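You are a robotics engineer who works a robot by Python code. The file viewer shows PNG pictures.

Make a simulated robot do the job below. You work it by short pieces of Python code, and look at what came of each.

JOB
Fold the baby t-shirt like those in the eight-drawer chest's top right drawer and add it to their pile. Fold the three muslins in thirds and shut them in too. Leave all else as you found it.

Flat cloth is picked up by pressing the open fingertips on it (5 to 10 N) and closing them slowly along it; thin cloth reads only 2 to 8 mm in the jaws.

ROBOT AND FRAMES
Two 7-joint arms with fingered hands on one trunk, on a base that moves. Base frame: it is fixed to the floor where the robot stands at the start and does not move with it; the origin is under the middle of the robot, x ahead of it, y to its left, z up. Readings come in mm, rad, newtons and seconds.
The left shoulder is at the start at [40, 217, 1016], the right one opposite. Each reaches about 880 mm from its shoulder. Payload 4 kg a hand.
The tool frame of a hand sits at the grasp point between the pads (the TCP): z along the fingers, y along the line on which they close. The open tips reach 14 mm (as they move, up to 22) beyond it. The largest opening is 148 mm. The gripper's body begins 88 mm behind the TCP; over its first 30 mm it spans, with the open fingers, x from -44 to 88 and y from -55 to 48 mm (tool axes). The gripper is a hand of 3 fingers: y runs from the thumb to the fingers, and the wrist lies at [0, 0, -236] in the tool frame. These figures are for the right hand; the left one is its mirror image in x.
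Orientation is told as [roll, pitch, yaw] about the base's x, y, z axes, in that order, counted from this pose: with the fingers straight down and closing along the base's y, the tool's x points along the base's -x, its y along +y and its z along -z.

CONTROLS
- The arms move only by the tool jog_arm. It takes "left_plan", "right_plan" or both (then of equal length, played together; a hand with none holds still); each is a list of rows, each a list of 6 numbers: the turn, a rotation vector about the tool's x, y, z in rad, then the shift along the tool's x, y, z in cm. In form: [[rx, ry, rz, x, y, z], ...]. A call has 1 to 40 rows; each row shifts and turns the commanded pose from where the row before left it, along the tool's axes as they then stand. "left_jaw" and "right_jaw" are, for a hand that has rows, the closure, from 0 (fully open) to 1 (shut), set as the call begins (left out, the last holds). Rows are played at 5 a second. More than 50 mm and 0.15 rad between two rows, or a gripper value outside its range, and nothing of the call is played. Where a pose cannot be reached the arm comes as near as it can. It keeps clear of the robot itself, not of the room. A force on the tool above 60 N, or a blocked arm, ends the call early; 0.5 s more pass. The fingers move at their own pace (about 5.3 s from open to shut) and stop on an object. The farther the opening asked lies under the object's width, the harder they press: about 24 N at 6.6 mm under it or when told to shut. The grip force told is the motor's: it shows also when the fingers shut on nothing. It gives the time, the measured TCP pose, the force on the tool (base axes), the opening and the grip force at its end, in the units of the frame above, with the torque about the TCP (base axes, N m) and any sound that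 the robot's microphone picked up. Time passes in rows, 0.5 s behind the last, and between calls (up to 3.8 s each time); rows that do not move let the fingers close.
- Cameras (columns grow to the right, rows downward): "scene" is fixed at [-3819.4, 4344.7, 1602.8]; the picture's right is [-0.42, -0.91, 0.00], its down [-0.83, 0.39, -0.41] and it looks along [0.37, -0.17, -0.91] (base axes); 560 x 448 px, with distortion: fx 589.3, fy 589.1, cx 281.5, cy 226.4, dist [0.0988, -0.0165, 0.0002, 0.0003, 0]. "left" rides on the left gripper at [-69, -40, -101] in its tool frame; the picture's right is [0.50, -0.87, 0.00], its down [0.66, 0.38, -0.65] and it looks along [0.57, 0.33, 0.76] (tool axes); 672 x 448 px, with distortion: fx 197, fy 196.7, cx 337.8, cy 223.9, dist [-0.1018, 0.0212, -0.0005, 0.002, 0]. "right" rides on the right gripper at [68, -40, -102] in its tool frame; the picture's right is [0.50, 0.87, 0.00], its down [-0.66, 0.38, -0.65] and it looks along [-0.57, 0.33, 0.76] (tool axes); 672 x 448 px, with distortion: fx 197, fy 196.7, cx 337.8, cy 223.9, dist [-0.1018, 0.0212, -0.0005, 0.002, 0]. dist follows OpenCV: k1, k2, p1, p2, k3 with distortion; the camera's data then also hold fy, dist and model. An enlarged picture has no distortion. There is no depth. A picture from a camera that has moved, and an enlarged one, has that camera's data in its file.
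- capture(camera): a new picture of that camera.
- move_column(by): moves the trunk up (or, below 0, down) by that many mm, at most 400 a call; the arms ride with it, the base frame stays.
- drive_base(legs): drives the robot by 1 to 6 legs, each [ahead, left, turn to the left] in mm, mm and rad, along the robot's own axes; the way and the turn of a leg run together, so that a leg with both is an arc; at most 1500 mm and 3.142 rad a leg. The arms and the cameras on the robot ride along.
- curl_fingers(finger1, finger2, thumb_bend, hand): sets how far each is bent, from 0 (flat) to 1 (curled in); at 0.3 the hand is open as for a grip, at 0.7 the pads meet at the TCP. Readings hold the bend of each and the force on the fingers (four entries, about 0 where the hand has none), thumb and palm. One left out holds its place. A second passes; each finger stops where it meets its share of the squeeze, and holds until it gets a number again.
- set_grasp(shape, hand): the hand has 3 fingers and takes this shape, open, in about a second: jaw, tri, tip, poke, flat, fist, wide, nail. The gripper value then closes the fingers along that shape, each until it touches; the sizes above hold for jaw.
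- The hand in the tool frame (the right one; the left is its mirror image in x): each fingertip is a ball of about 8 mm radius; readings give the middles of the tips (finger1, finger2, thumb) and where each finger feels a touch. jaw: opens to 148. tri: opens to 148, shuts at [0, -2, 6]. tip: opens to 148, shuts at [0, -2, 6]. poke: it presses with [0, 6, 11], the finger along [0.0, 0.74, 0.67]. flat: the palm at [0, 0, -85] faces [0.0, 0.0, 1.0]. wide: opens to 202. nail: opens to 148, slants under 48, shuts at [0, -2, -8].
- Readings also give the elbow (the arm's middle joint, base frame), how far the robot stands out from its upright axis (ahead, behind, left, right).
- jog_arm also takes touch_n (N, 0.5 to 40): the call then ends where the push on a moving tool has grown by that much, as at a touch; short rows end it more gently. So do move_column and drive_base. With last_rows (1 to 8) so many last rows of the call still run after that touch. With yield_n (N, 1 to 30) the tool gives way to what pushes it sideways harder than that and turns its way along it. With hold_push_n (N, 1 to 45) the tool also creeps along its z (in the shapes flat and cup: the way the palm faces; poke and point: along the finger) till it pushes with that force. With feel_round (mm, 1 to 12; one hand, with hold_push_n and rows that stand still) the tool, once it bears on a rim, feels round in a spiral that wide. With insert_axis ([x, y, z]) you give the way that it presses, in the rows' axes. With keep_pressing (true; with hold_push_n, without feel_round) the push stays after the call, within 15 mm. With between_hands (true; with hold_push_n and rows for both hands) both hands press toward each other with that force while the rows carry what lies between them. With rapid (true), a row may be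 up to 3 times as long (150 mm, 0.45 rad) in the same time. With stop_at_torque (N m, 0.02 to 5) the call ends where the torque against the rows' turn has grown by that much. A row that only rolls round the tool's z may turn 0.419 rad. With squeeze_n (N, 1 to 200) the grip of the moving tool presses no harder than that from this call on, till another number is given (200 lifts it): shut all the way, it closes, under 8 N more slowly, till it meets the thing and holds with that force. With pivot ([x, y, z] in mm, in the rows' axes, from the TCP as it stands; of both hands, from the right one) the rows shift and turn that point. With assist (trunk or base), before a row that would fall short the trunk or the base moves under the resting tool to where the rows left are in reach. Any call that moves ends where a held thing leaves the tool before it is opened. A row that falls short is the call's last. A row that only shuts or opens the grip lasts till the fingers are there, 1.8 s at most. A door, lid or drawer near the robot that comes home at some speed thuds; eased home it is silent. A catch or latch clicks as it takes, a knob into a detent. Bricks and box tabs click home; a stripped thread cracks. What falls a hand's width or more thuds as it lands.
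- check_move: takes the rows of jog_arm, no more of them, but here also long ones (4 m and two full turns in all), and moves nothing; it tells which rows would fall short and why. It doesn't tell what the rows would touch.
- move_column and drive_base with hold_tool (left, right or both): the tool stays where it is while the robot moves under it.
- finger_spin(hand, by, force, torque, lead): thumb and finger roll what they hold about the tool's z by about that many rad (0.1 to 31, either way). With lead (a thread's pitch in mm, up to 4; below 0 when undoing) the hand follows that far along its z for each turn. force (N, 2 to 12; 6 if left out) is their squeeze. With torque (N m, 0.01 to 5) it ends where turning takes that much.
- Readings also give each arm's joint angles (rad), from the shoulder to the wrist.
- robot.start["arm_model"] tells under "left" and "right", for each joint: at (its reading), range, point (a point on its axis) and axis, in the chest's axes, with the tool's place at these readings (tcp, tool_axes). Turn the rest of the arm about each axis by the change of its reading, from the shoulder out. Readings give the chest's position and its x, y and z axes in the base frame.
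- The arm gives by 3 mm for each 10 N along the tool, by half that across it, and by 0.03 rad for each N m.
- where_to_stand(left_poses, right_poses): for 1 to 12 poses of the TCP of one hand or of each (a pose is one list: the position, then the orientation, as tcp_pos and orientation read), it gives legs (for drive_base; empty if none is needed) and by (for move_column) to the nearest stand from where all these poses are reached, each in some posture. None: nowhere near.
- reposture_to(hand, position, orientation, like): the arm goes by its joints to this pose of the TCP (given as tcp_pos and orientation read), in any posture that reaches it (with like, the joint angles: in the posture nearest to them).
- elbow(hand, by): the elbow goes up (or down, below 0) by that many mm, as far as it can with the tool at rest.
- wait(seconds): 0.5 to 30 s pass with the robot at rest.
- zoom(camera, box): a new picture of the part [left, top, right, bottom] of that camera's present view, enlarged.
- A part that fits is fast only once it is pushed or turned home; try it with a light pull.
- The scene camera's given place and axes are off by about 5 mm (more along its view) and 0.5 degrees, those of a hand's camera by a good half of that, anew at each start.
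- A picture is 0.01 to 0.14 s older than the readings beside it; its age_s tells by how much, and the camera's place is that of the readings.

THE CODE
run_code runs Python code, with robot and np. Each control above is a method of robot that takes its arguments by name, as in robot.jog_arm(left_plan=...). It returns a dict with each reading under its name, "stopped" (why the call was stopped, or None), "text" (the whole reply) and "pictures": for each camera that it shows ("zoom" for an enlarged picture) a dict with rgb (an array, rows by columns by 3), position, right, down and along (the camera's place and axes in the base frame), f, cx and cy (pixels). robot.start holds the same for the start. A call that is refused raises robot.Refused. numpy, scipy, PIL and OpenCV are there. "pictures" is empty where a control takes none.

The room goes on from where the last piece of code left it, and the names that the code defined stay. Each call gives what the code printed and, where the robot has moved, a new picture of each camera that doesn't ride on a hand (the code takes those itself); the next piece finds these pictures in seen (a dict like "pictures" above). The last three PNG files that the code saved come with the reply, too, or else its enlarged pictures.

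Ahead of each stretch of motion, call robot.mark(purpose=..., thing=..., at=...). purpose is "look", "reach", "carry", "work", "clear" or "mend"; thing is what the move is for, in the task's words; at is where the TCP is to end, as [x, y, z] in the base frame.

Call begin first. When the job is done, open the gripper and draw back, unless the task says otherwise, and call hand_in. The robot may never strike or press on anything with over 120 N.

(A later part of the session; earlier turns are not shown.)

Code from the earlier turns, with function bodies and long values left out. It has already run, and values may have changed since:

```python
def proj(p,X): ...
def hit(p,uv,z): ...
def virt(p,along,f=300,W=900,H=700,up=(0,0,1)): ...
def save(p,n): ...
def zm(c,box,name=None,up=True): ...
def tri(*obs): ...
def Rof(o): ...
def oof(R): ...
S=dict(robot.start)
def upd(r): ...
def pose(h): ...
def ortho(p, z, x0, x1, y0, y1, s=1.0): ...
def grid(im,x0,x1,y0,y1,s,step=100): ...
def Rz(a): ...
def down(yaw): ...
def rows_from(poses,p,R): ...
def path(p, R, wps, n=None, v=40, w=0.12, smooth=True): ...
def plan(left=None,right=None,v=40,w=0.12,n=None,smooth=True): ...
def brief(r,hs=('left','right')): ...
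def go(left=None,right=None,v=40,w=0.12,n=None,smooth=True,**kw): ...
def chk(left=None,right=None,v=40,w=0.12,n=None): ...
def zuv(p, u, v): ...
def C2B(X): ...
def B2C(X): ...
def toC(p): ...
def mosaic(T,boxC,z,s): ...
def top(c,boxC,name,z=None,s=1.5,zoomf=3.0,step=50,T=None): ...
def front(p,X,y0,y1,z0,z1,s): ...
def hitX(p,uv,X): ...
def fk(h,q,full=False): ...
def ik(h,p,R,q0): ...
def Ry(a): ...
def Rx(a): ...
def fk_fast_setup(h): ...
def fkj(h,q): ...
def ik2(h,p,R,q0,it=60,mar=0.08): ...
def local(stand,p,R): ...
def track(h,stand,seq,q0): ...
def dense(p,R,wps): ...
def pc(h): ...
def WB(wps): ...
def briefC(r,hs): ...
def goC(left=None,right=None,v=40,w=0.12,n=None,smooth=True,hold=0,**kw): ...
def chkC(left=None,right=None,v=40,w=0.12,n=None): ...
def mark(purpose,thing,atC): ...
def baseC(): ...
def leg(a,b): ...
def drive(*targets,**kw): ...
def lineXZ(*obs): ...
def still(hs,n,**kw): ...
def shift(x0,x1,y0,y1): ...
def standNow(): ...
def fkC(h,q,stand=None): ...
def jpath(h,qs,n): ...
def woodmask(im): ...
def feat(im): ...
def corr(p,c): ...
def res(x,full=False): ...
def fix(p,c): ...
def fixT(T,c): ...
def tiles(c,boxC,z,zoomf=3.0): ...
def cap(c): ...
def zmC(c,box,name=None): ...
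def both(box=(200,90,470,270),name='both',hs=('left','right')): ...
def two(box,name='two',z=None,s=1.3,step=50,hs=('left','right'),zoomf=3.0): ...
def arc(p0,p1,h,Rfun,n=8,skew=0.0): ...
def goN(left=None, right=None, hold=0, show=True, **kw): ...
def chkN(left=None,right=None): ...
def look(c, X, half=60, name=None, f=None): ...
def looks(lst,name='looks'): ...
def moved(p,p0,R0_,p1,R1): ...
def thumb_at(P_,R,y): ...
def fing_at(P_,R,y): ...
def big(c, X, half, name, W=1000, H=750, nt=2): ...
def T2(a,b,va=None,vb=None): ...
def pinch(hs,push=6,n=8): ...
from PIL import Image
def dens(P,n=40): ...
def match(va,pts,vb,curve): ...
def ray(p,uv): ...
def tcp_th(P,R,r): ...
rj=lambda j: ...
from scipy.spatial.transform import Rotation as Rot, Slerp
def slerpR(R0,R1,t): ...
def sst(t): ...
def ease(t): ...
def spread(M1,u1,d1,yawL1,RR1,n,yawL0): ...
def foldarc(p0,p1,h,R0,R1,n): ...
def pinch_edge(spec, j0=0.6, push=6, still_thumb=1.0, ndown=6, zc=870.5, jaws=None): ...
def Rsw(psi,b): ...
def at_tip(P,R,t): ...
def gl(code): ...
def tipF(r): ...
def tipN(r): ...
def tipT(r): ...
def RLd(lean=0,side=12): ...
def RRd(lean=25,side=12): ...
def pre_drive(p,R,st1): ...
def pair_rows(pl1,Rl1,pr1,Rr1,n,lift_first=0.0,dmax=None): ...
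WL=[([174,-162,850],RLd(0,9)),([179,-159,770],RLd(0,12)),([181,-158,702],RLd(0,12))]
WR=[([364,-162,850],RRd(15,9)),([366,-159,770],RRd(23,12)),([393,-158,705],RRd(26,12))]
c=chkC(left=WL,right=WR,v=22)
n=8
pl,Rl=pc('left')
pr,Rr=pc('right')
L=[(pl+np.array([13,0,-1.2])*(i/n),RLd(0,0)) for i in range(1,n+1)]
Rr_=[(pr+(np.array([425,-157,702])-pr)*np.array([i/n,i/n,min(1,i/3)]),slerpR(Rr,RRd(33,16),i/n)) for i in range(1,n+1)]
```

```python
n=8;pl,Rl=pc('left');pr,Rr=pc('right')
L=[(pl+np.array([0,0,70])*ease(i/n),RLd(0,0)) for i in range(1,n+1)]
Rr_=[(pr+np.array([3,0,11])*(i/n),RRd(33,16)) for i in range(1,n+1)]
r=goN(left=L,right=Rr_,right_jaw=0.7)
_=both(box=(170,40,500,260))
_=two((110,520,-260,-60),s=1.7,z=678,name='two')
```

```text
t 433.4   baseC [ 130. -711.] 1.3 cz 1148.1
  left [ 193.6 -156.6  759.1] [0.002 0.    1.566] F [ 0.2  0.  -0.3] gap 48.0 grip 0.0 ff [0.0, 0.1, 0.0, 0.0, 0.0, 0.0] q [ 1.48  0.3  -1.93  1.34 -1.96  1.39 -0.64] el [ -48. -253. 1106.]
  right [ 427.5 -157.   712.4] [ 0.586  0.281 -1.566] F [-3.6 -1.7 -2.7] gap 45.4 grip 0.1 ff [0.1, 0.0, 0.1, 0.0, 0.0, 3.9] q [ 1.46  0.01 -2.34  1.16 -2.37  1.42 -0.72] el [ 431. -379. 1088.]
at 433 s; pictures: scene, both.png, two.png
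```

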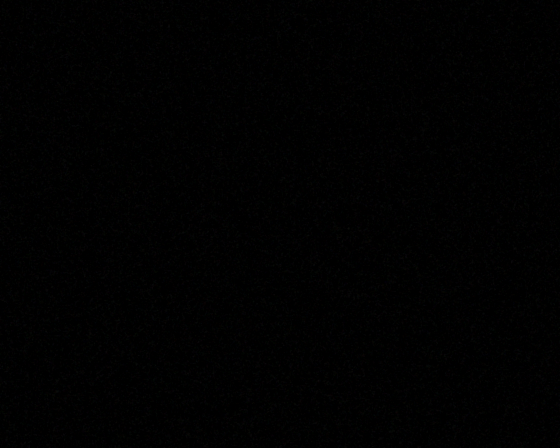

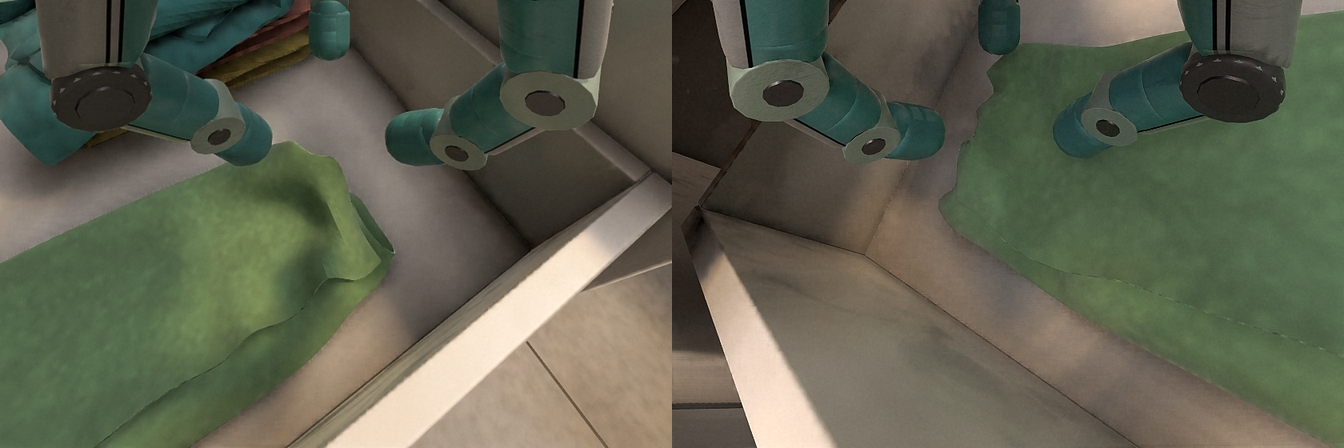

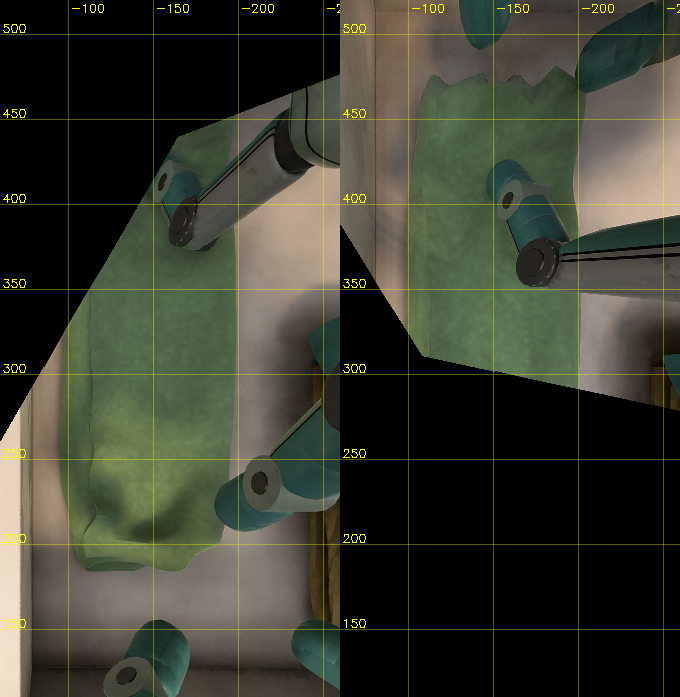

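```python
def tilt(az,ang): # fingers lean toward azimuth az (deg) by ang (deg)
    a_=np.radians(az);return Rot.from_rotvec(np.radians(ang)*np.array([np.sin(a_),-np.cos(a_),0])).as_matrix()
print(tilt(0,30)@np.array([0,0,-1.]))
Rc=tilt(57,22)@down(np.radians(312))
WR=[([395,-158,728],RRd(31,15)),([352,-160,785],RRd(25,14)),([345,-165,880],RRd(16,12)),([450,-190,985],slerpR(RRd(16,12),Rc,0.55)),([650,-170,1010],Rc)]
WL=[([190,-165,860],RLd(0,4)),([175,-210,960],RLd(0,10)),([150,-270,1010],RLd(0,12))]
c=chkC(left=WL,right=WR,v=32)
if 'every row' in c['text']:
    mark('reach','cream muslin',WR[-1][0])
    r=goC(left=WL,right=WR,v=32,right_jaw=0.5)
    vr=cap('right');vl=cap('left')
    Image.fromarray(np.hstack([vl['rgb'],vr['rgb']])).save('raw.png')
    b=big('right',[770,-20,875],170,'bigR')
```

```text
[ 0.5        0.        -0.8660254]
every row is in reach
t 439.1   baseC [ 130. -711.] 1.3 cz 1147.4
  left [ 149.5 -270.8 1009.4] [-0.003 -0.215  1.571] F [ 0.3 -0.1  0. ] gap 48.0 grip 0.0 ff [0.0, 0.1, 0.1, 0.0, 0.0, 0.1] q [ 1.74  0.5  -1.45  2.13 -2.29  2.15 -0.42] el [-123. -260. 1209.]
  right [ 653.5 -168.2 1008.9] [ 0.363  0.098 -0.817] F [ 0.1 -1.2  1.1] gap 73.6 grip 0.1 ff [0.0, 0.1, 0.0, 0.1, 0.0, 0.1] q [ 2.03  0.68 -2.18  1.28 -1.8   1.34 -2.41] el [ 628. -523. 1266.]
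at 439 s; pictures: scene, raw.png, bigR.png
```

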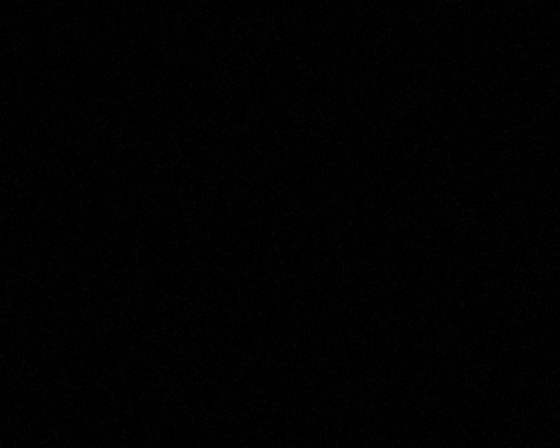

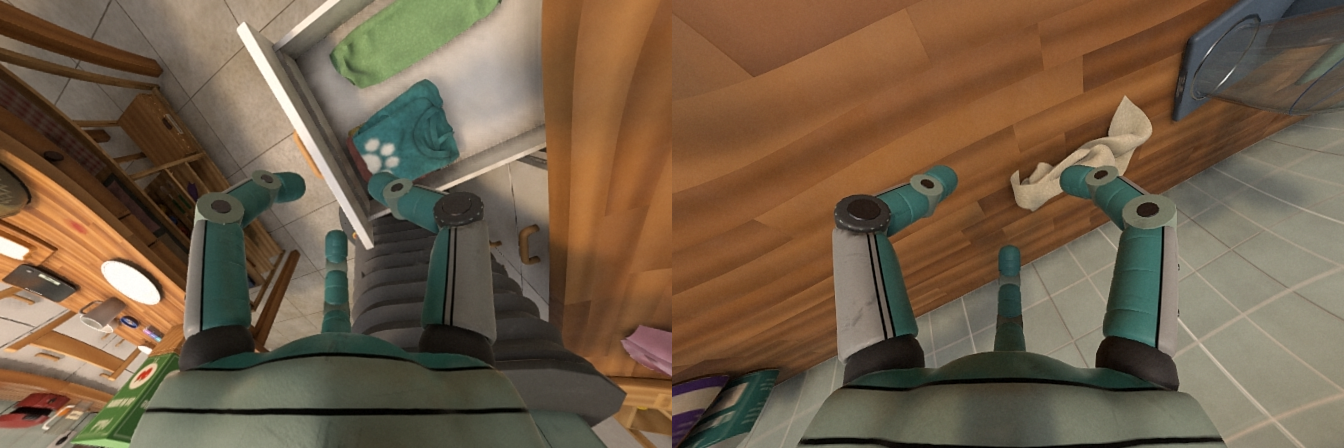

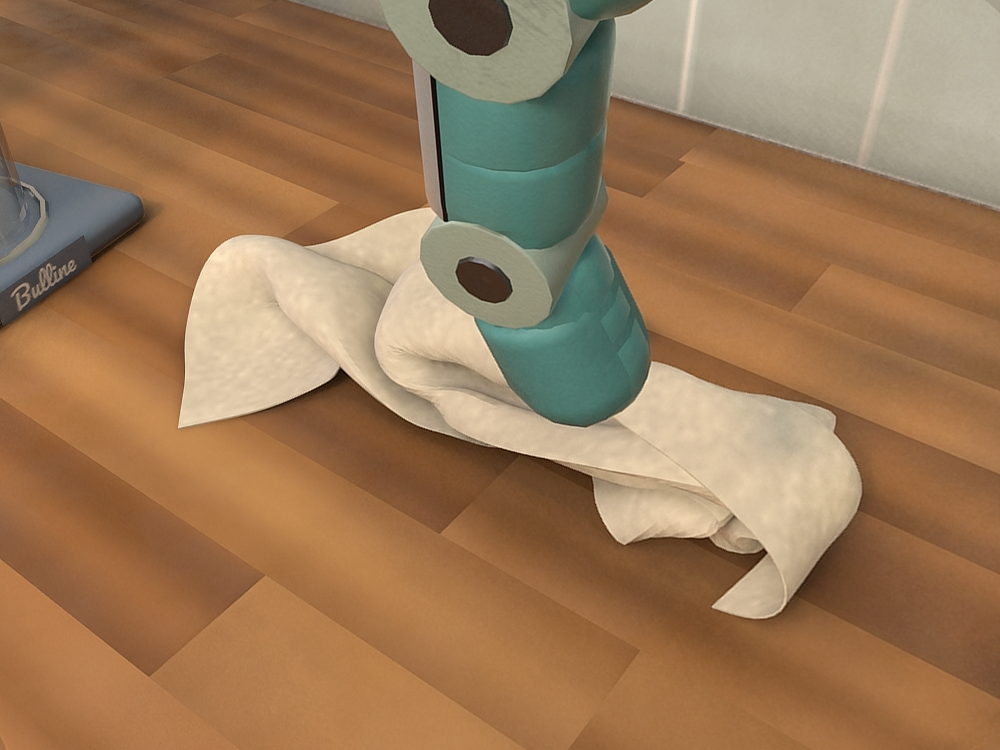

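```python
for u_ in [(712,606),(770,617),(625,544),(179,428),(745,553),(833,418)]: print(u_,np.round(hit(b,u_,856)))
print(b['position'])
b2=big('right',[760,-115,872],55,'bigR2')
l2=big('left',[300,-230,690],200,'bigL')
```

```text
(712, 606) [ 740. -118.  856.]
(770, 617) [ 747. -133.  856.]
(625, 544) [746. -85. 856.]
(179, 428) [699.  67. 856.]
(745, 553) [ 764. -117.  856.]
(833, 418) [ 838. -115.  856.]
[ 559.56027234 -173.17355491 1094.42157374]
at 439 s; pictures: bigR2.png, bigL.png
```

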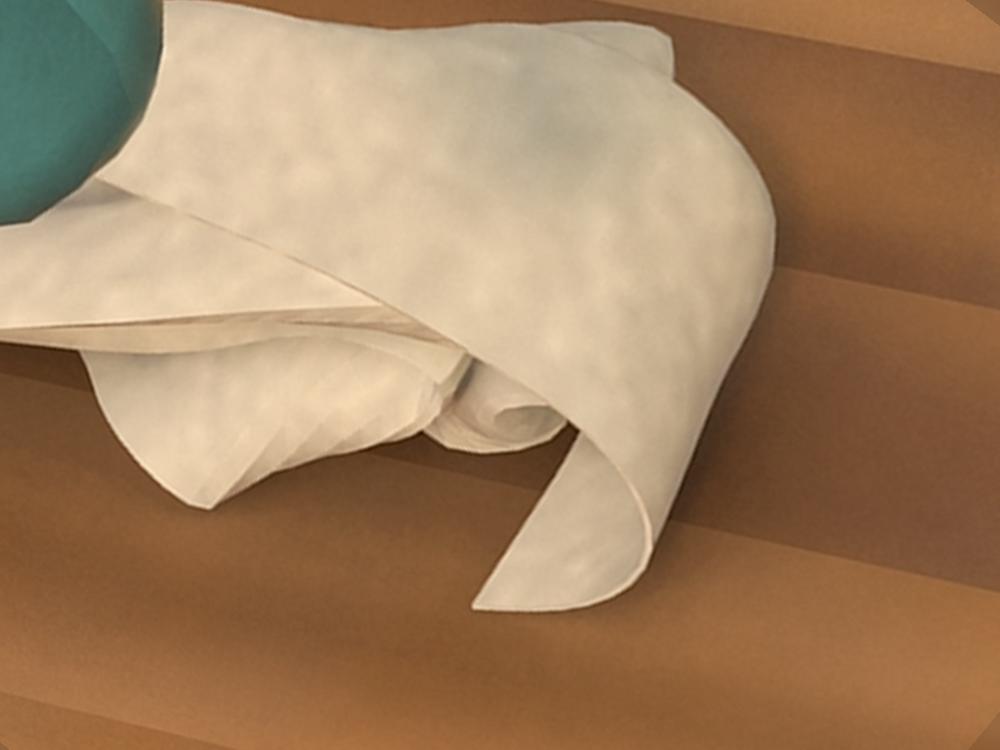

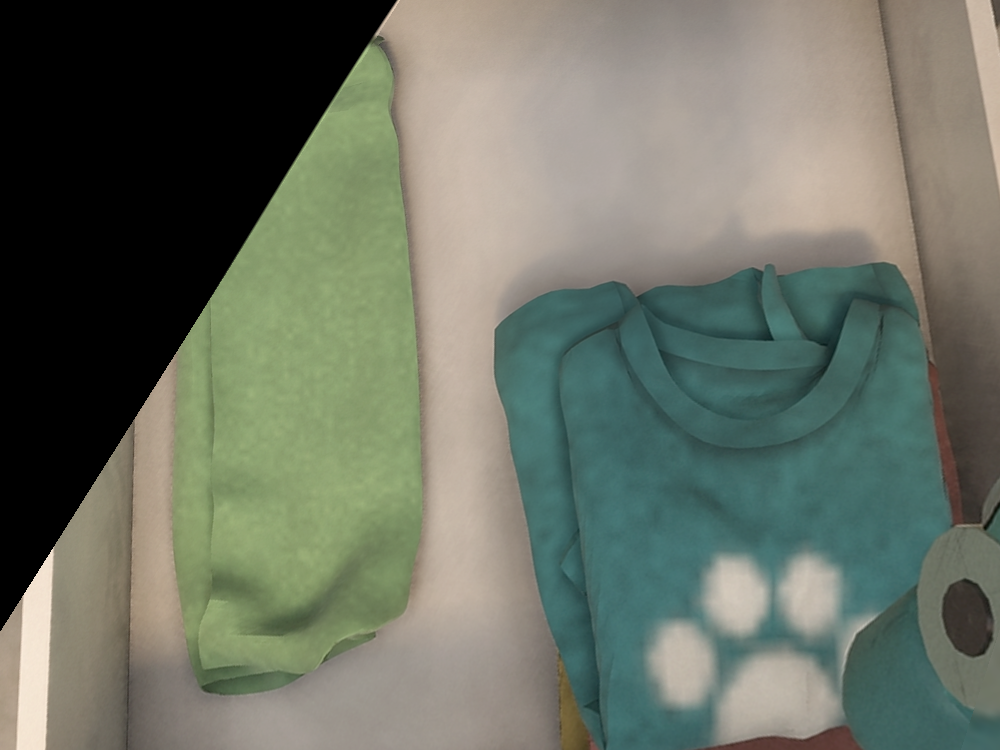

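```python
Rc=tilt(48,25)@down(np.radians(298))
ok=chkN(right=[(np.array([705,-142,915.]),Rc),(np.array([735,-135,879.]),Rc),(np.array([757,-136,877.]),Rc)])
if ok:
    r=goC(right=[([705,-142,915],Rc)],v=22,right_jaw=0.78)
    b3=big('right',[760,-115,872],55,'bigR3')
    print(b3['position'])
```

```text
every row is in reach
t 441.1   baseC [ 130. -711.] 1.3 cz 1147.4
  right [ 704.4 -141.5  915.2] [ 0.408  0.148 -1.049] F [-0.1 -0.4  0.4] gap 33.0 grip 0.0 ff [0.0, 0.0, 0.0, 0.0, 0.0, 0.0] q [ 1.8   0.64 -2.15  1.07 -1.86  1.16 -2.17] el [ 622. -492. 1202.]
[ 610.72288589 -129.82797505 1000.58973582]
at 441 s; pictures: scene, bigR3.png
```

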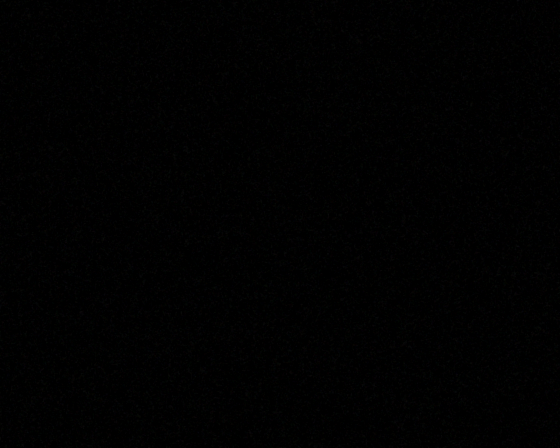

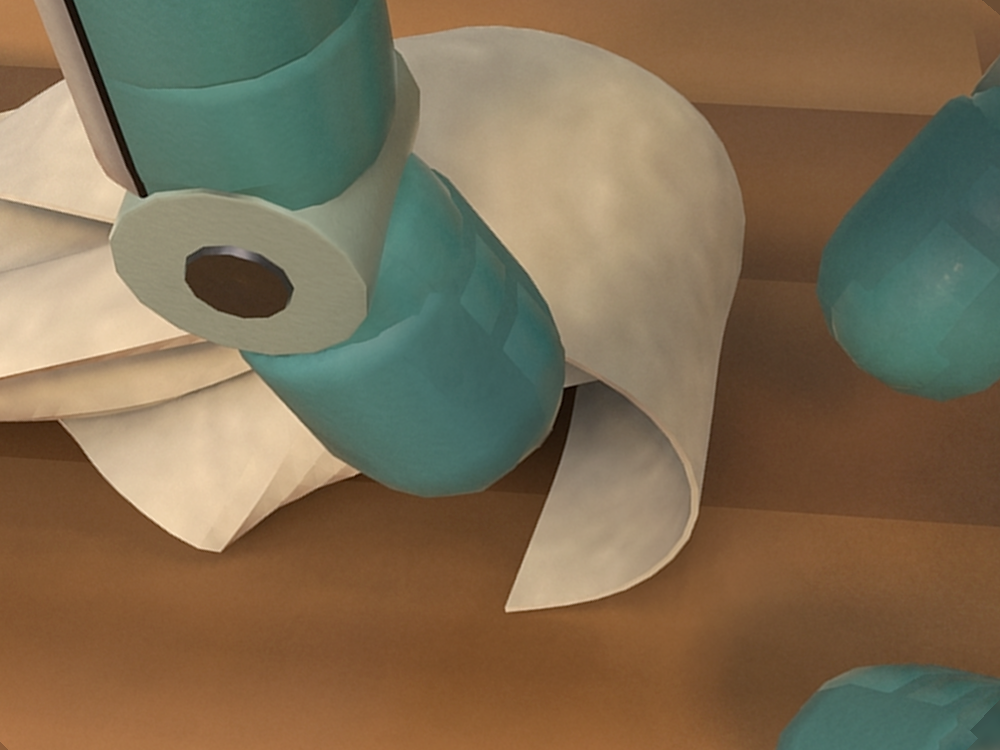

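```python
print(tri((b2,(473,607)),(b3,(506,610))))
match(b3,[(600,598),(665,568),(695,510),(680,450),(640,405),(570,360)],b2,[(473,607),(550,610),(610,597),(645,570),(652,530),(625,475),(575,425),(470,350),(380,300)])
print('sil');match(b3,[(715,370),(745,220),(720,140)],b2,[(652,555),(690,460),(730,360),(772,260),(770,195),(730,125)])
print('other edge',[np.round(hit(b3,u_,856)) for u_ in [(545,500),(575,390)]])
print(tri((b2,(210,507)),(b3,(220,550))))
```

```text
(array([ 740.55411022, -117.57118992,  855.49457427]), [0.019772261401326825, 0.019772261401352128])
(600, 598) [ 753. -127.  845.] 0.0 [586. 602.]
(665, 568) [ 735. -134.  869.] 0.0 [610. 597.]
(695, 510) [ 691. -134.  922.] 0.0 [486. 608.]
(680, 450) [ 741. -135.  880.] 0.0 [632. 490.]
(640, 405) [ 741. -130.  886.] 0.0 [595. 445.]
(570, 360) [ 743. -124.  889.] 0.0 [533. 395.]
sil
(715, 370) [ 763. -139.  872.] 0.0 [715. 398.]
(745, 220) [ 777. -141.  882.] 0.0 [772. 247.]
(720, 140) [ 781. -137.  890.] 0.0 [753. 165.]
other edge [array([ 757., -120.,  856.]), array([ 777., -123.,  856.])]
(array([744.97444132, -85.41671197, 856.87969068]), [0.017305110943429, 0.01730511094331669])
at 441 s; pictures: none, as the robot has not moved
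```

```python
rr=rj(0.82)
def tips(p,R,r): return [np.round(p+R@t,1) for t in (tipF(r),tipN(r),tipT(r))]
P1=np.array([753,-122,877.5])
pT=at_tip(P1,Rc,tipF(rr));print(pT,tips(pT,Rc,rr))
W=[(at_tip([716,-122,884],Rc,tipF(rr)),Rc),(at_tip([732,-122,878.5],Rc,tipF(rr)),Rc),(pT,Rc)]
mark('reach','cream muslin',pT)
r=goC(right=W,v=10,right_jaw=0.82)
b4=big('right',[755,-125,872],45,'bigR3')
pr,Rr=pc('right');print([np.round(pr+Rr@np.array(t_),1) for t_ in S['right_fingertips']])
```

```text
[ 751.57209851 -143.2780496   876.30116239] [array([ 753. , -122. ,  877.5]), array([ 770.4, -152.5,  872.4]), array([ 736.4, -149.7,  862.7])]
t 443.3   baseC [ 130. -711.] 1.3 cz 1147.4
  right [ 752.  -143.1  877.5] [ 0.415  0.143 -1.056] F [-0.3 -1.5  1.9] gap 27.2 grip 0.0 ff [0.1, 0.1, 0.0, 0.0, 2.3, 0.1] q [ 1.68  0.63 -2.11  0.86 -1.79  1.09 -2.33] el [ 621. -485. 1165.]
  >> right_touch: [-, -, [-4.9, -21.6, 14.8]]
[array([ 753.9, -121. ,  879.2]), array([ 772. , -152.2,  873.9]), array([ 736.6, -150.2,  865.2])]
at 443 s; pictures: scene, bigR3.png
```

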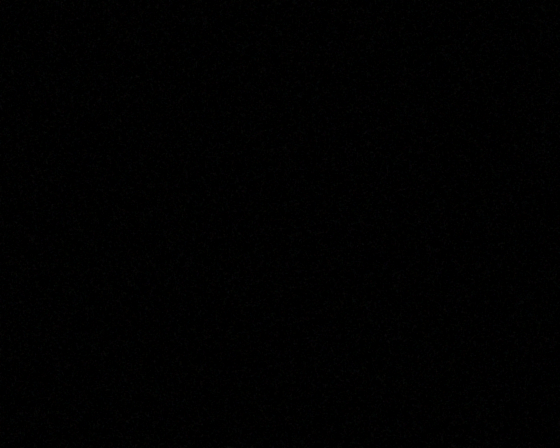

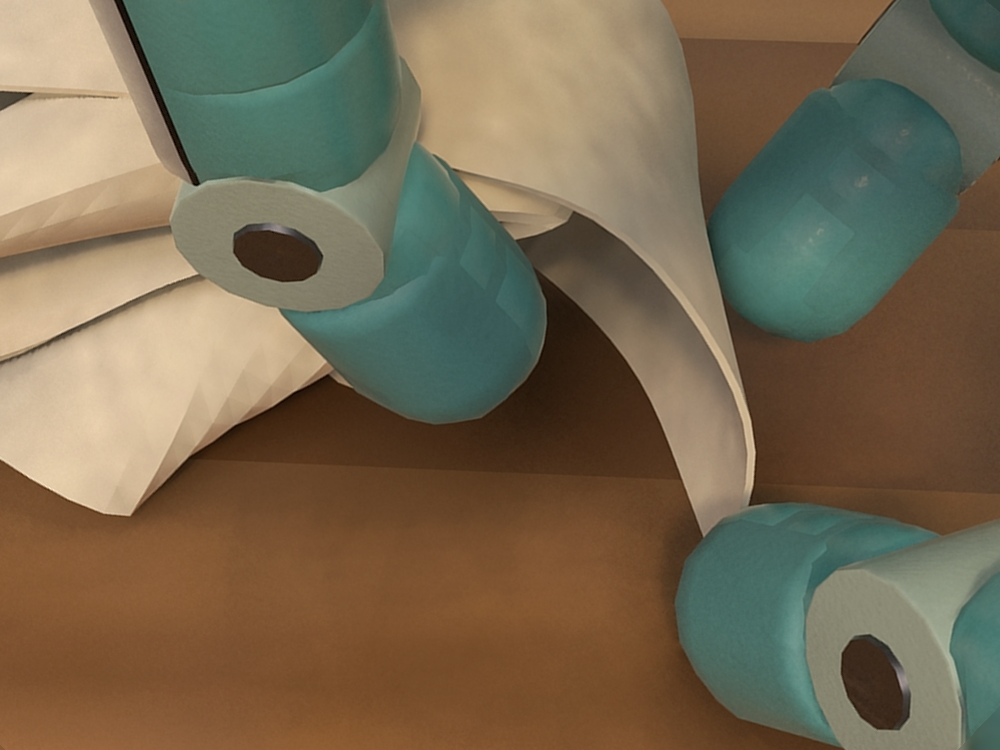

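```python
pr,Rr=pc('right')
p1=np.array([760,-144,874.5])
rows=[(pr+(p1-pr)*min(1,(i+1)/4),Rc) for i in range(6)]
r=goN(right=rows,right_jaw=1.0)
_=both(hs=('right',),name='bothR')
b4=big('right',[760,-135,872],45,'bigR3')
```

```text
t 445.1   baseC [ 130. -711.] 1.3 cz 1147.4
  right [ 760.4 -144.3  873.6] [ 0.412  0.15  -1.049] F [-0.5 -0.8  2.5] gap 0.0 grip 20.8 ff [0.1, 0.1, 0.0, 0.0, 0.1, 0.0] q [ 1.66  0.63 -2.09  0.82 -1.76  1.08 -2.38] el [ 622. -485. 1159.]
  >> left_mean force: [0.18, -0.25, 0.23]
  >> right_mean force: [-0.08, -1.31, 1.64]
at 446 s; pictures: scene, bothR.png, bigR3.png
```

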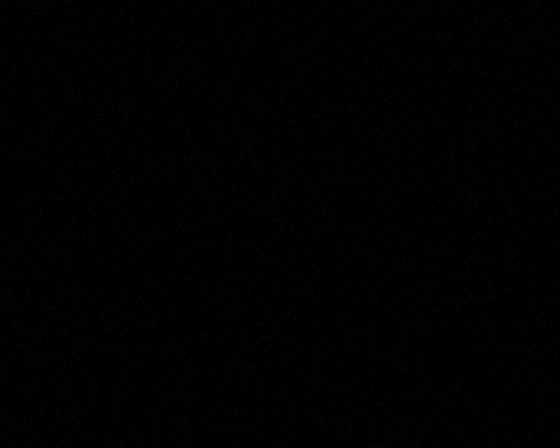

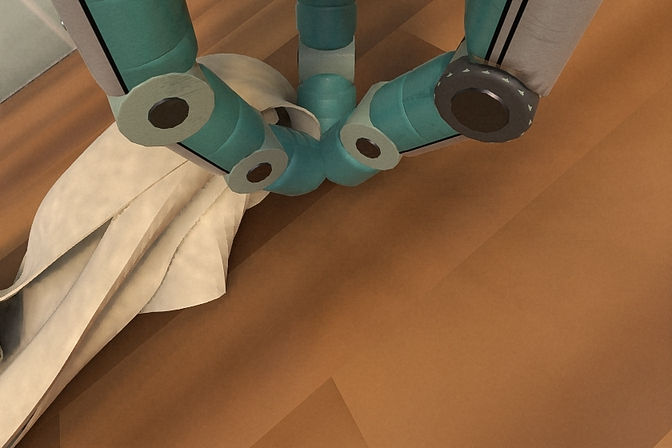

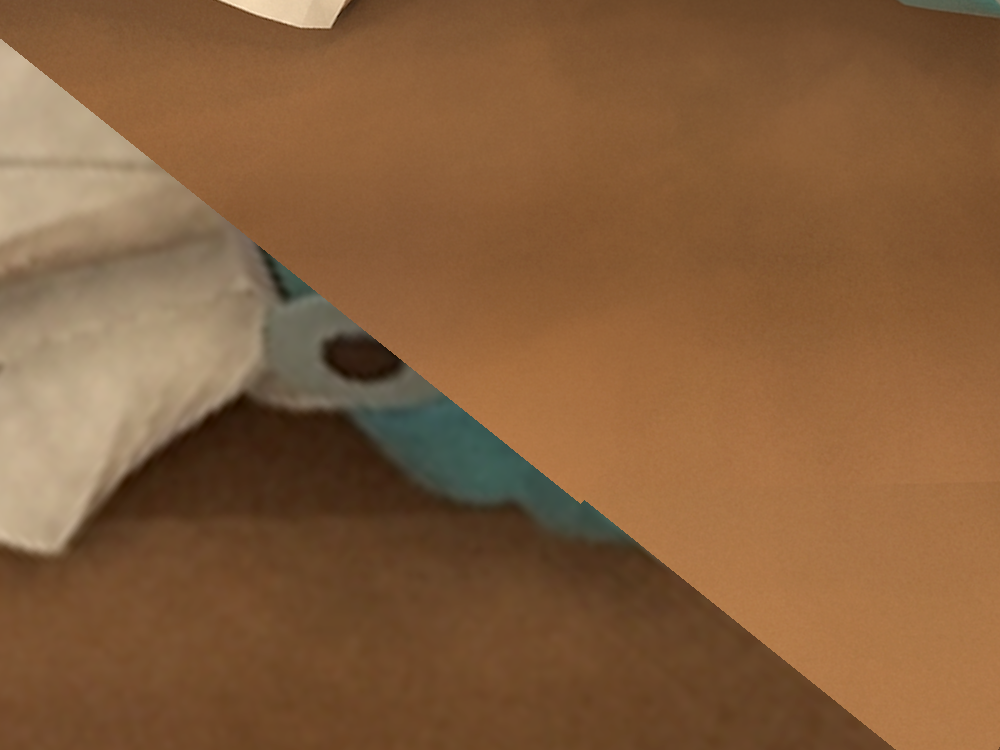

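```python
mark('work','cream muslin',[650,-230,1240])
r=goC(right=[([752,-152,900],Rc),([735,-165,940],Rc)],v=12)
_=both(hs=('right',),name='bothR')
```

```text
t 447.8   baseC [ 130. -711.] 1.3 cz 1147.4
  right [ 734.7 -165.   939.4] [ 0.414  0.141 -1.056] F [ 0.4 -0.9  0.2] gap 0.0 grip 24.3 ff [0.0, 0.1, 0.0, 0.0, 0.0, 0.0] q [ 1.86  0.71 -2.16  1.1  -1.86  1.2  -2.24] el [ 639. -515. 1214.]
at 448 s; pictures: scene, bothR.png
```

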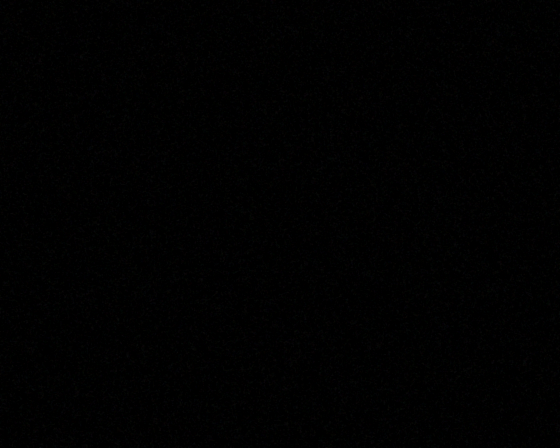

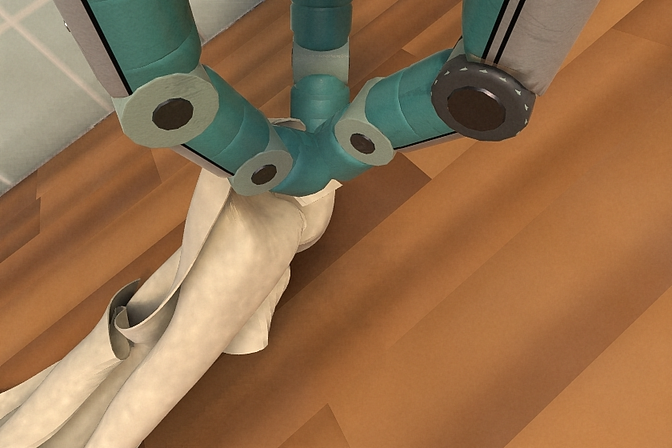

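```python
STW=(141,-702,0.323)
def RsideL(az,t=65): return Rz(np.radians(az+90))@Rx(-np.radians(t))@down(np.pi/2)
print(RsideL(-62)[:,2])
qr,Qr=pre_drive([610,-620,1252],down(np.radians(130)),STW)
ql,Ql=pre_drive([483,-382,1030],RsideL(-62),STW)
print(qr,ql)
pr,Rr=pc('right');pl,Rl=pc('left')
yaw1=np.radians(130)+baseC()[2]-STW[2];print(np.degrees(yaw1))
WR=[([700,-170,1060],tilt(50,22)@down(np.radians(280))),([580,-215,1190],tilt(50,12)@down(np.radians(245))),([450,-255,1245],down(np.radians(212))),(qr,Qr)]
WL=[(pl+(ql-pl)*t,slerpR(Rl,Ql,t)) for t in (0.25,0.5,0.75,1.0)]
c=chkC(left=WL,right=WR,v=32)
```

```text
[ 0.42548573 -0.80022228 -0.42261826]
[ 324.54392351 -276.88554424 1252.        ] [  56.22618818 -248.98226659 1030.        ]
185.97797658428144
every row is in reach
at 450 s; pictures: scene
```

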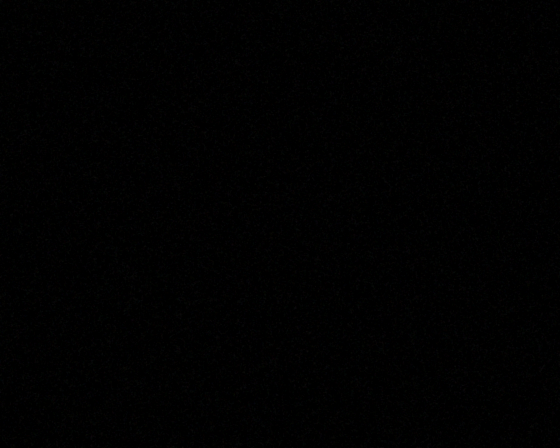

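```python
r=goC(left=WL,right=WR,v=32,left_jaw=0.4)
r=drive(STW)
a=big('left',[610,-620,1060],240,'bigL')
b=big('right',[610,-620,1000],150,'bigR')
print(a['position'],b['position'])
```

```text
t 457.7   baseC [ 130. -711.] 1.3 cz 1148.7
  left [  55.6 -248.7 1030.2] [0.012 1.138 3.051] F [ 1.  -0.5 -0.3] gap 88.3 grip 0.0 ff [0.1, 0.0, 0.1, 0.0, 0.0, 0.0] q [ 0.61  1.08 -0.34  2.03 -1.44  1.36  0.44] el [-339. -410. 1018.]
  right [ 323.7 -278.5 1251.4] [ 5.000e-03  2.000e-03 -3.032e+00] F [-0.4 -0.3  1.1] gap 0.0 grip 3.2 ff [0.0, 0.0, 0.0, 0.1, 0.0, 0.0] q [ 2.43  0.22 -1.94  1.22 -1.52  2.19 -0.24] el [ 469. -511. 1417.]
[[14.97 -1.44 -0.98]]
t 460.6   baseC [ 141. -702.] 0.325 cz 1148.7
  left [ 482.8 -380.5 1030. ] [0.012 1.138 2.077] F [ 0.7 -0.8 -0.9] gap 88.3 grip 0.1 ff [0.1, 0.1, 0.0, 0.0, 0.1, 0.0] q [ 0.6   1.08 -0.34  2.04 -1.44  1.36  0.44] el [ 128. -144. 1017.]
  right [ 608.9 -618.5 1251.6] [-0.004  0.005  2.278] F [-0.4  0.4  0.8] gap 0.0 grip 3.2 ff [0.0, 0.0, 0.0, 0.0, 0.0, 0.0] q [ 2.44  0.23 -1.93  1.23 -1.52  2.18 -0.22] el [ 498. -870. 1418.]
[ 461.15169807 -253.77384648 1008.7134926 ] [ 683.35962641 -645.63449356 1351.71519763]
at 461 s; pictures: scene, bigL.png, bigR.png
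```

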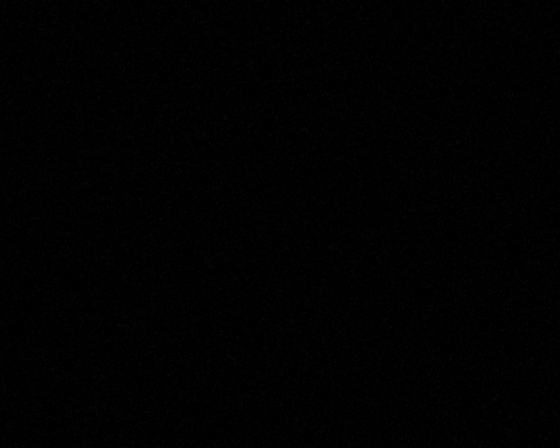

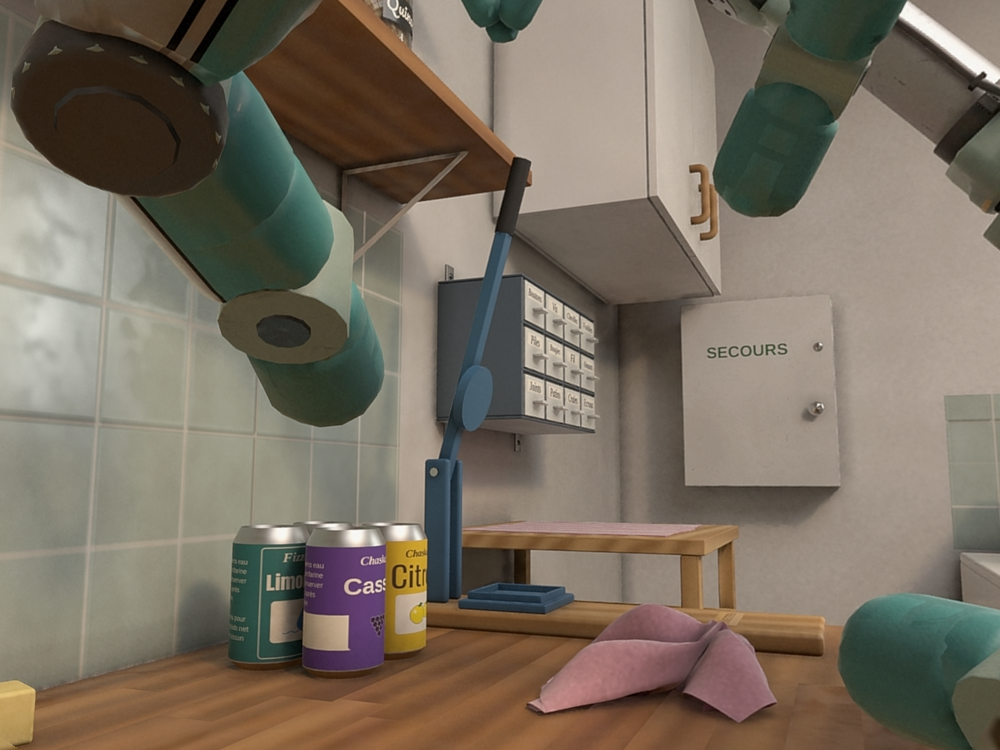

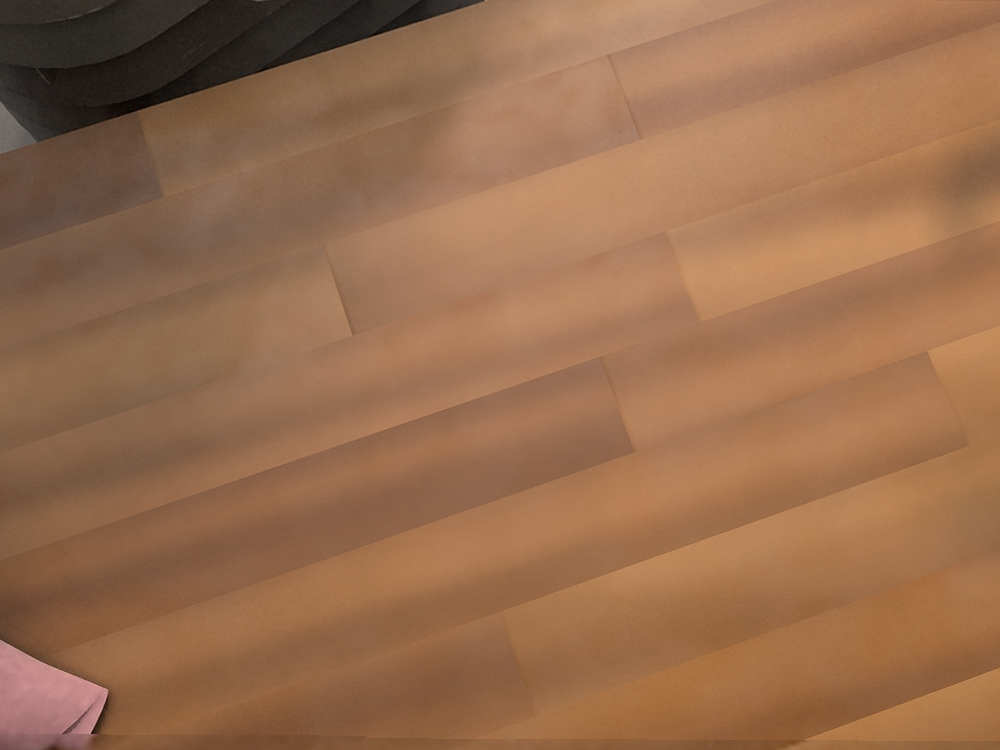

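```python
vr=cap('right');vl=cap('left')
Image.fromarray(np.hstack([vl['rgb'],vr['rgb']])).save('raw.png')
```

```text
at 461 s; pictures: raw.png
```

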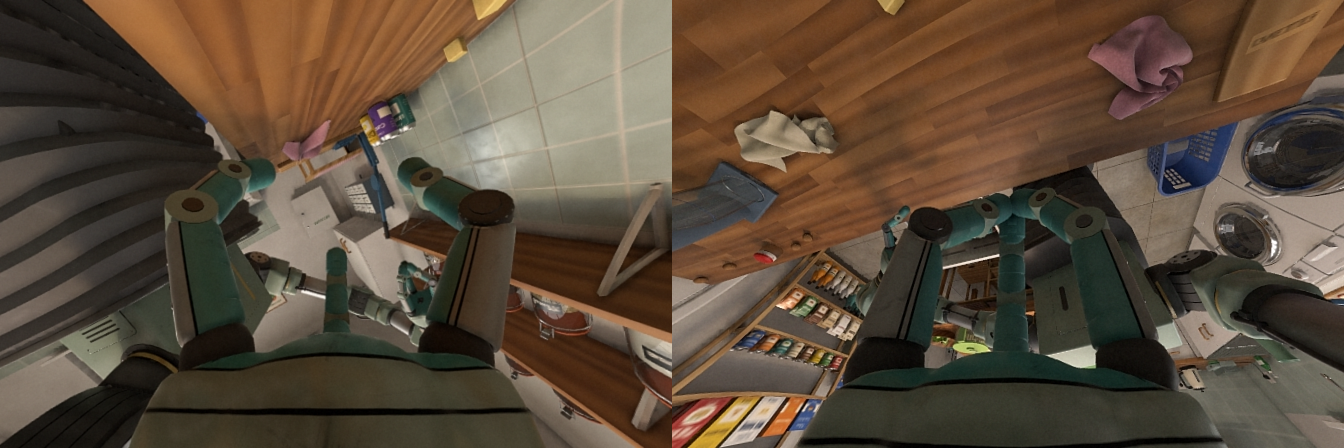

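```python
c1=big('right',[750,-80,870],170,'bigR')
p1v=big('right',[590,-900,870],150,'bigR2')
p2v=big('left',[590,-880,870],130,'bigL')
```

```text
at 461 s; pictures: bigR.png, bigR2.png, bigL.png
```

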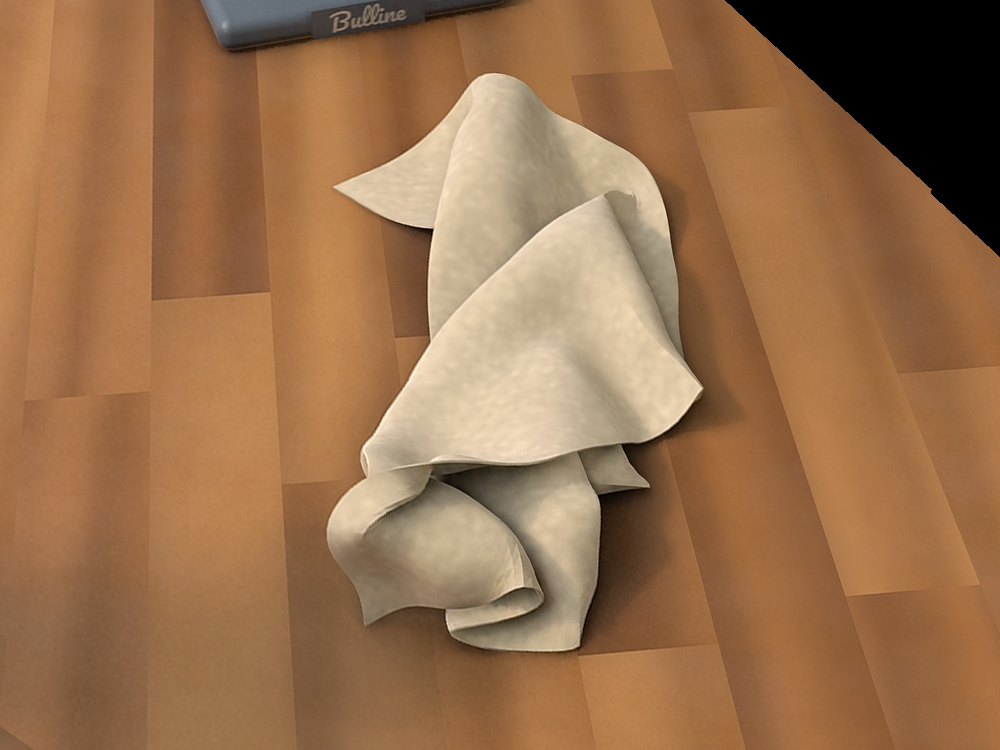

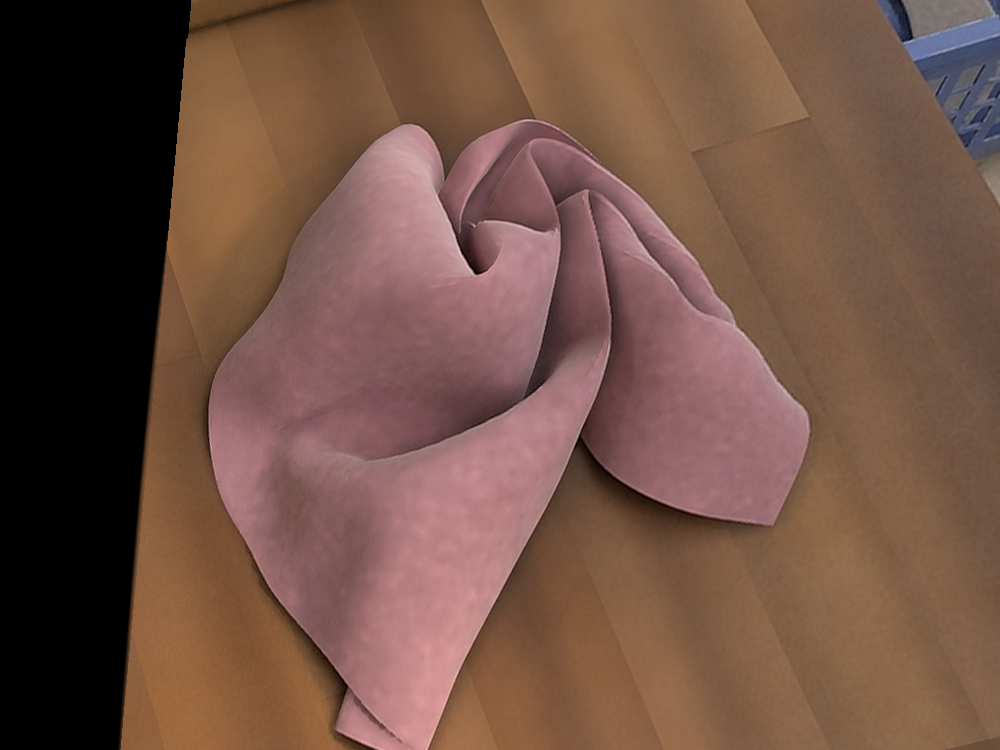

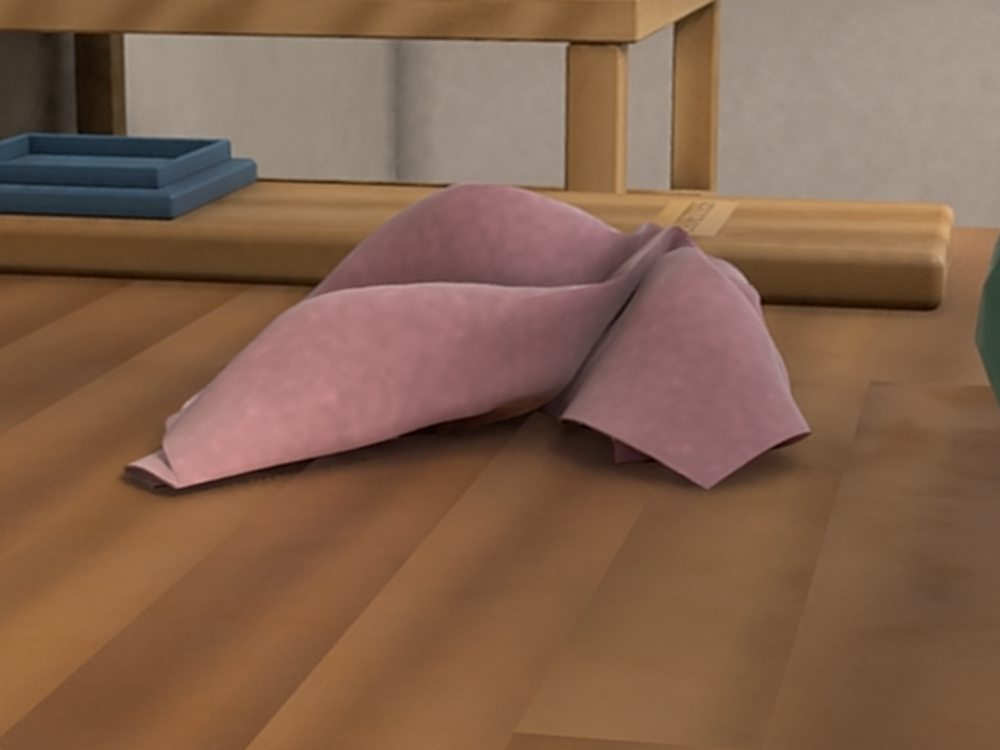

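```python
print(tri((p1v,(773,523)),(p2v,(708,487))))
print(tri((p1v,(808,430)),(p2v,(810,433))))
match(p2v,[(650,457),(600,430),(562,419)],p1v,[(773,523),(700,518),(640,492),(600,465),(583,438)])
print([np.round(hit(p2v,u_,855.5)) for u_ in [(617,461),(652,461)]])
print(tri((p1v,(428,749)),(p2v,(180,488))))
print('cream',[np.round(hit(c1,u_,856)) for u_ in [(367,625),(335,187),(650,487),(580,648),(450,637)]])
```

```text
(array([ 529.18798577, -832.53266789,  855.58286366]), [0.438668652657842, 0.4386686526579782])
(array([ 508.17385208, -853.9275965 ,  864.29788443]), [0.8541289291096783, 0.8541289291097489])
(650, 457) [ 544. -837.  861.] 0.1 [720. 519.]
(600, 430) [ 558. -845.  865.] 0.0 [668. 504.]
(562, 419) [ 572. -869.  862.] 0.0 [594. 456.]
[array([ 555., -853.,  856.]), array([ 546., -854.,  856.])]
(array([ 648.89015863, -801.40330995,  857.31001815]), [1.9588205207615481, 1.9588205207613782])
cream [array([ 697., -177.,  856.]), array([701.,  57., 856.]), array([ 794., -126.,  856.]), array([ 761., -194.,  856.]), array([ 722., -185.,  856.])]
at 461 s; pictures: none, as the robot has not moved
```

```python
Rk=down(np.radians(176))   # tool y points into the flap
print(Rk[:,1])
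r_=rj(0.66)
pT=tcp_th((529,-836,0),Rk,r_);pT[2]=905
print(pT,tips(pT,Rk,r_))
WR=[([570,-760,1100],down(np.radians(155))),([535,-860,960],Rk),(pT,Rk)]
c=chkC(right=WR,v=36)
if 'every row' in c['text']:
    mark('reach','pink muslin',[pT[0],pT[1],871])
    r=goC(right=WR,v=36,right_jaw=0.66)
    _=both(hs=('right',),box=(150,30,520,280),name='bothR')
    p2v=big('left',[535,-860,870],60,'bigL')
```

```text
[-0.06975647 -0.99756405  0.        ]
[ 526.7329146  -868.42083163  905.        ] [array([ 553.7, -886.6,  899. ]), array([ 497.5, -882.7,  899. ]), array([ 529., -836.,  899.])]
every row is in reach
t 464.7   baseC [ 141. -702.] 0.327 cz 1149.0
  right [ 526.9 -867.5  904. ] [-2.000e-03 -2.000e-03  3.073e+00] F [0.3 0.1 1.4] gap 48.6 grip 0.1 ff [0.0, 0.0, 0.1, 0.0, 0.0, 0.0] q [ 2.    1.11 -2.14  2.49 -2.06  1.56 -0.31] el [  517. -1140.  1212.]
at 465 s; pictures: scene, bothR.png, bigL.png
```

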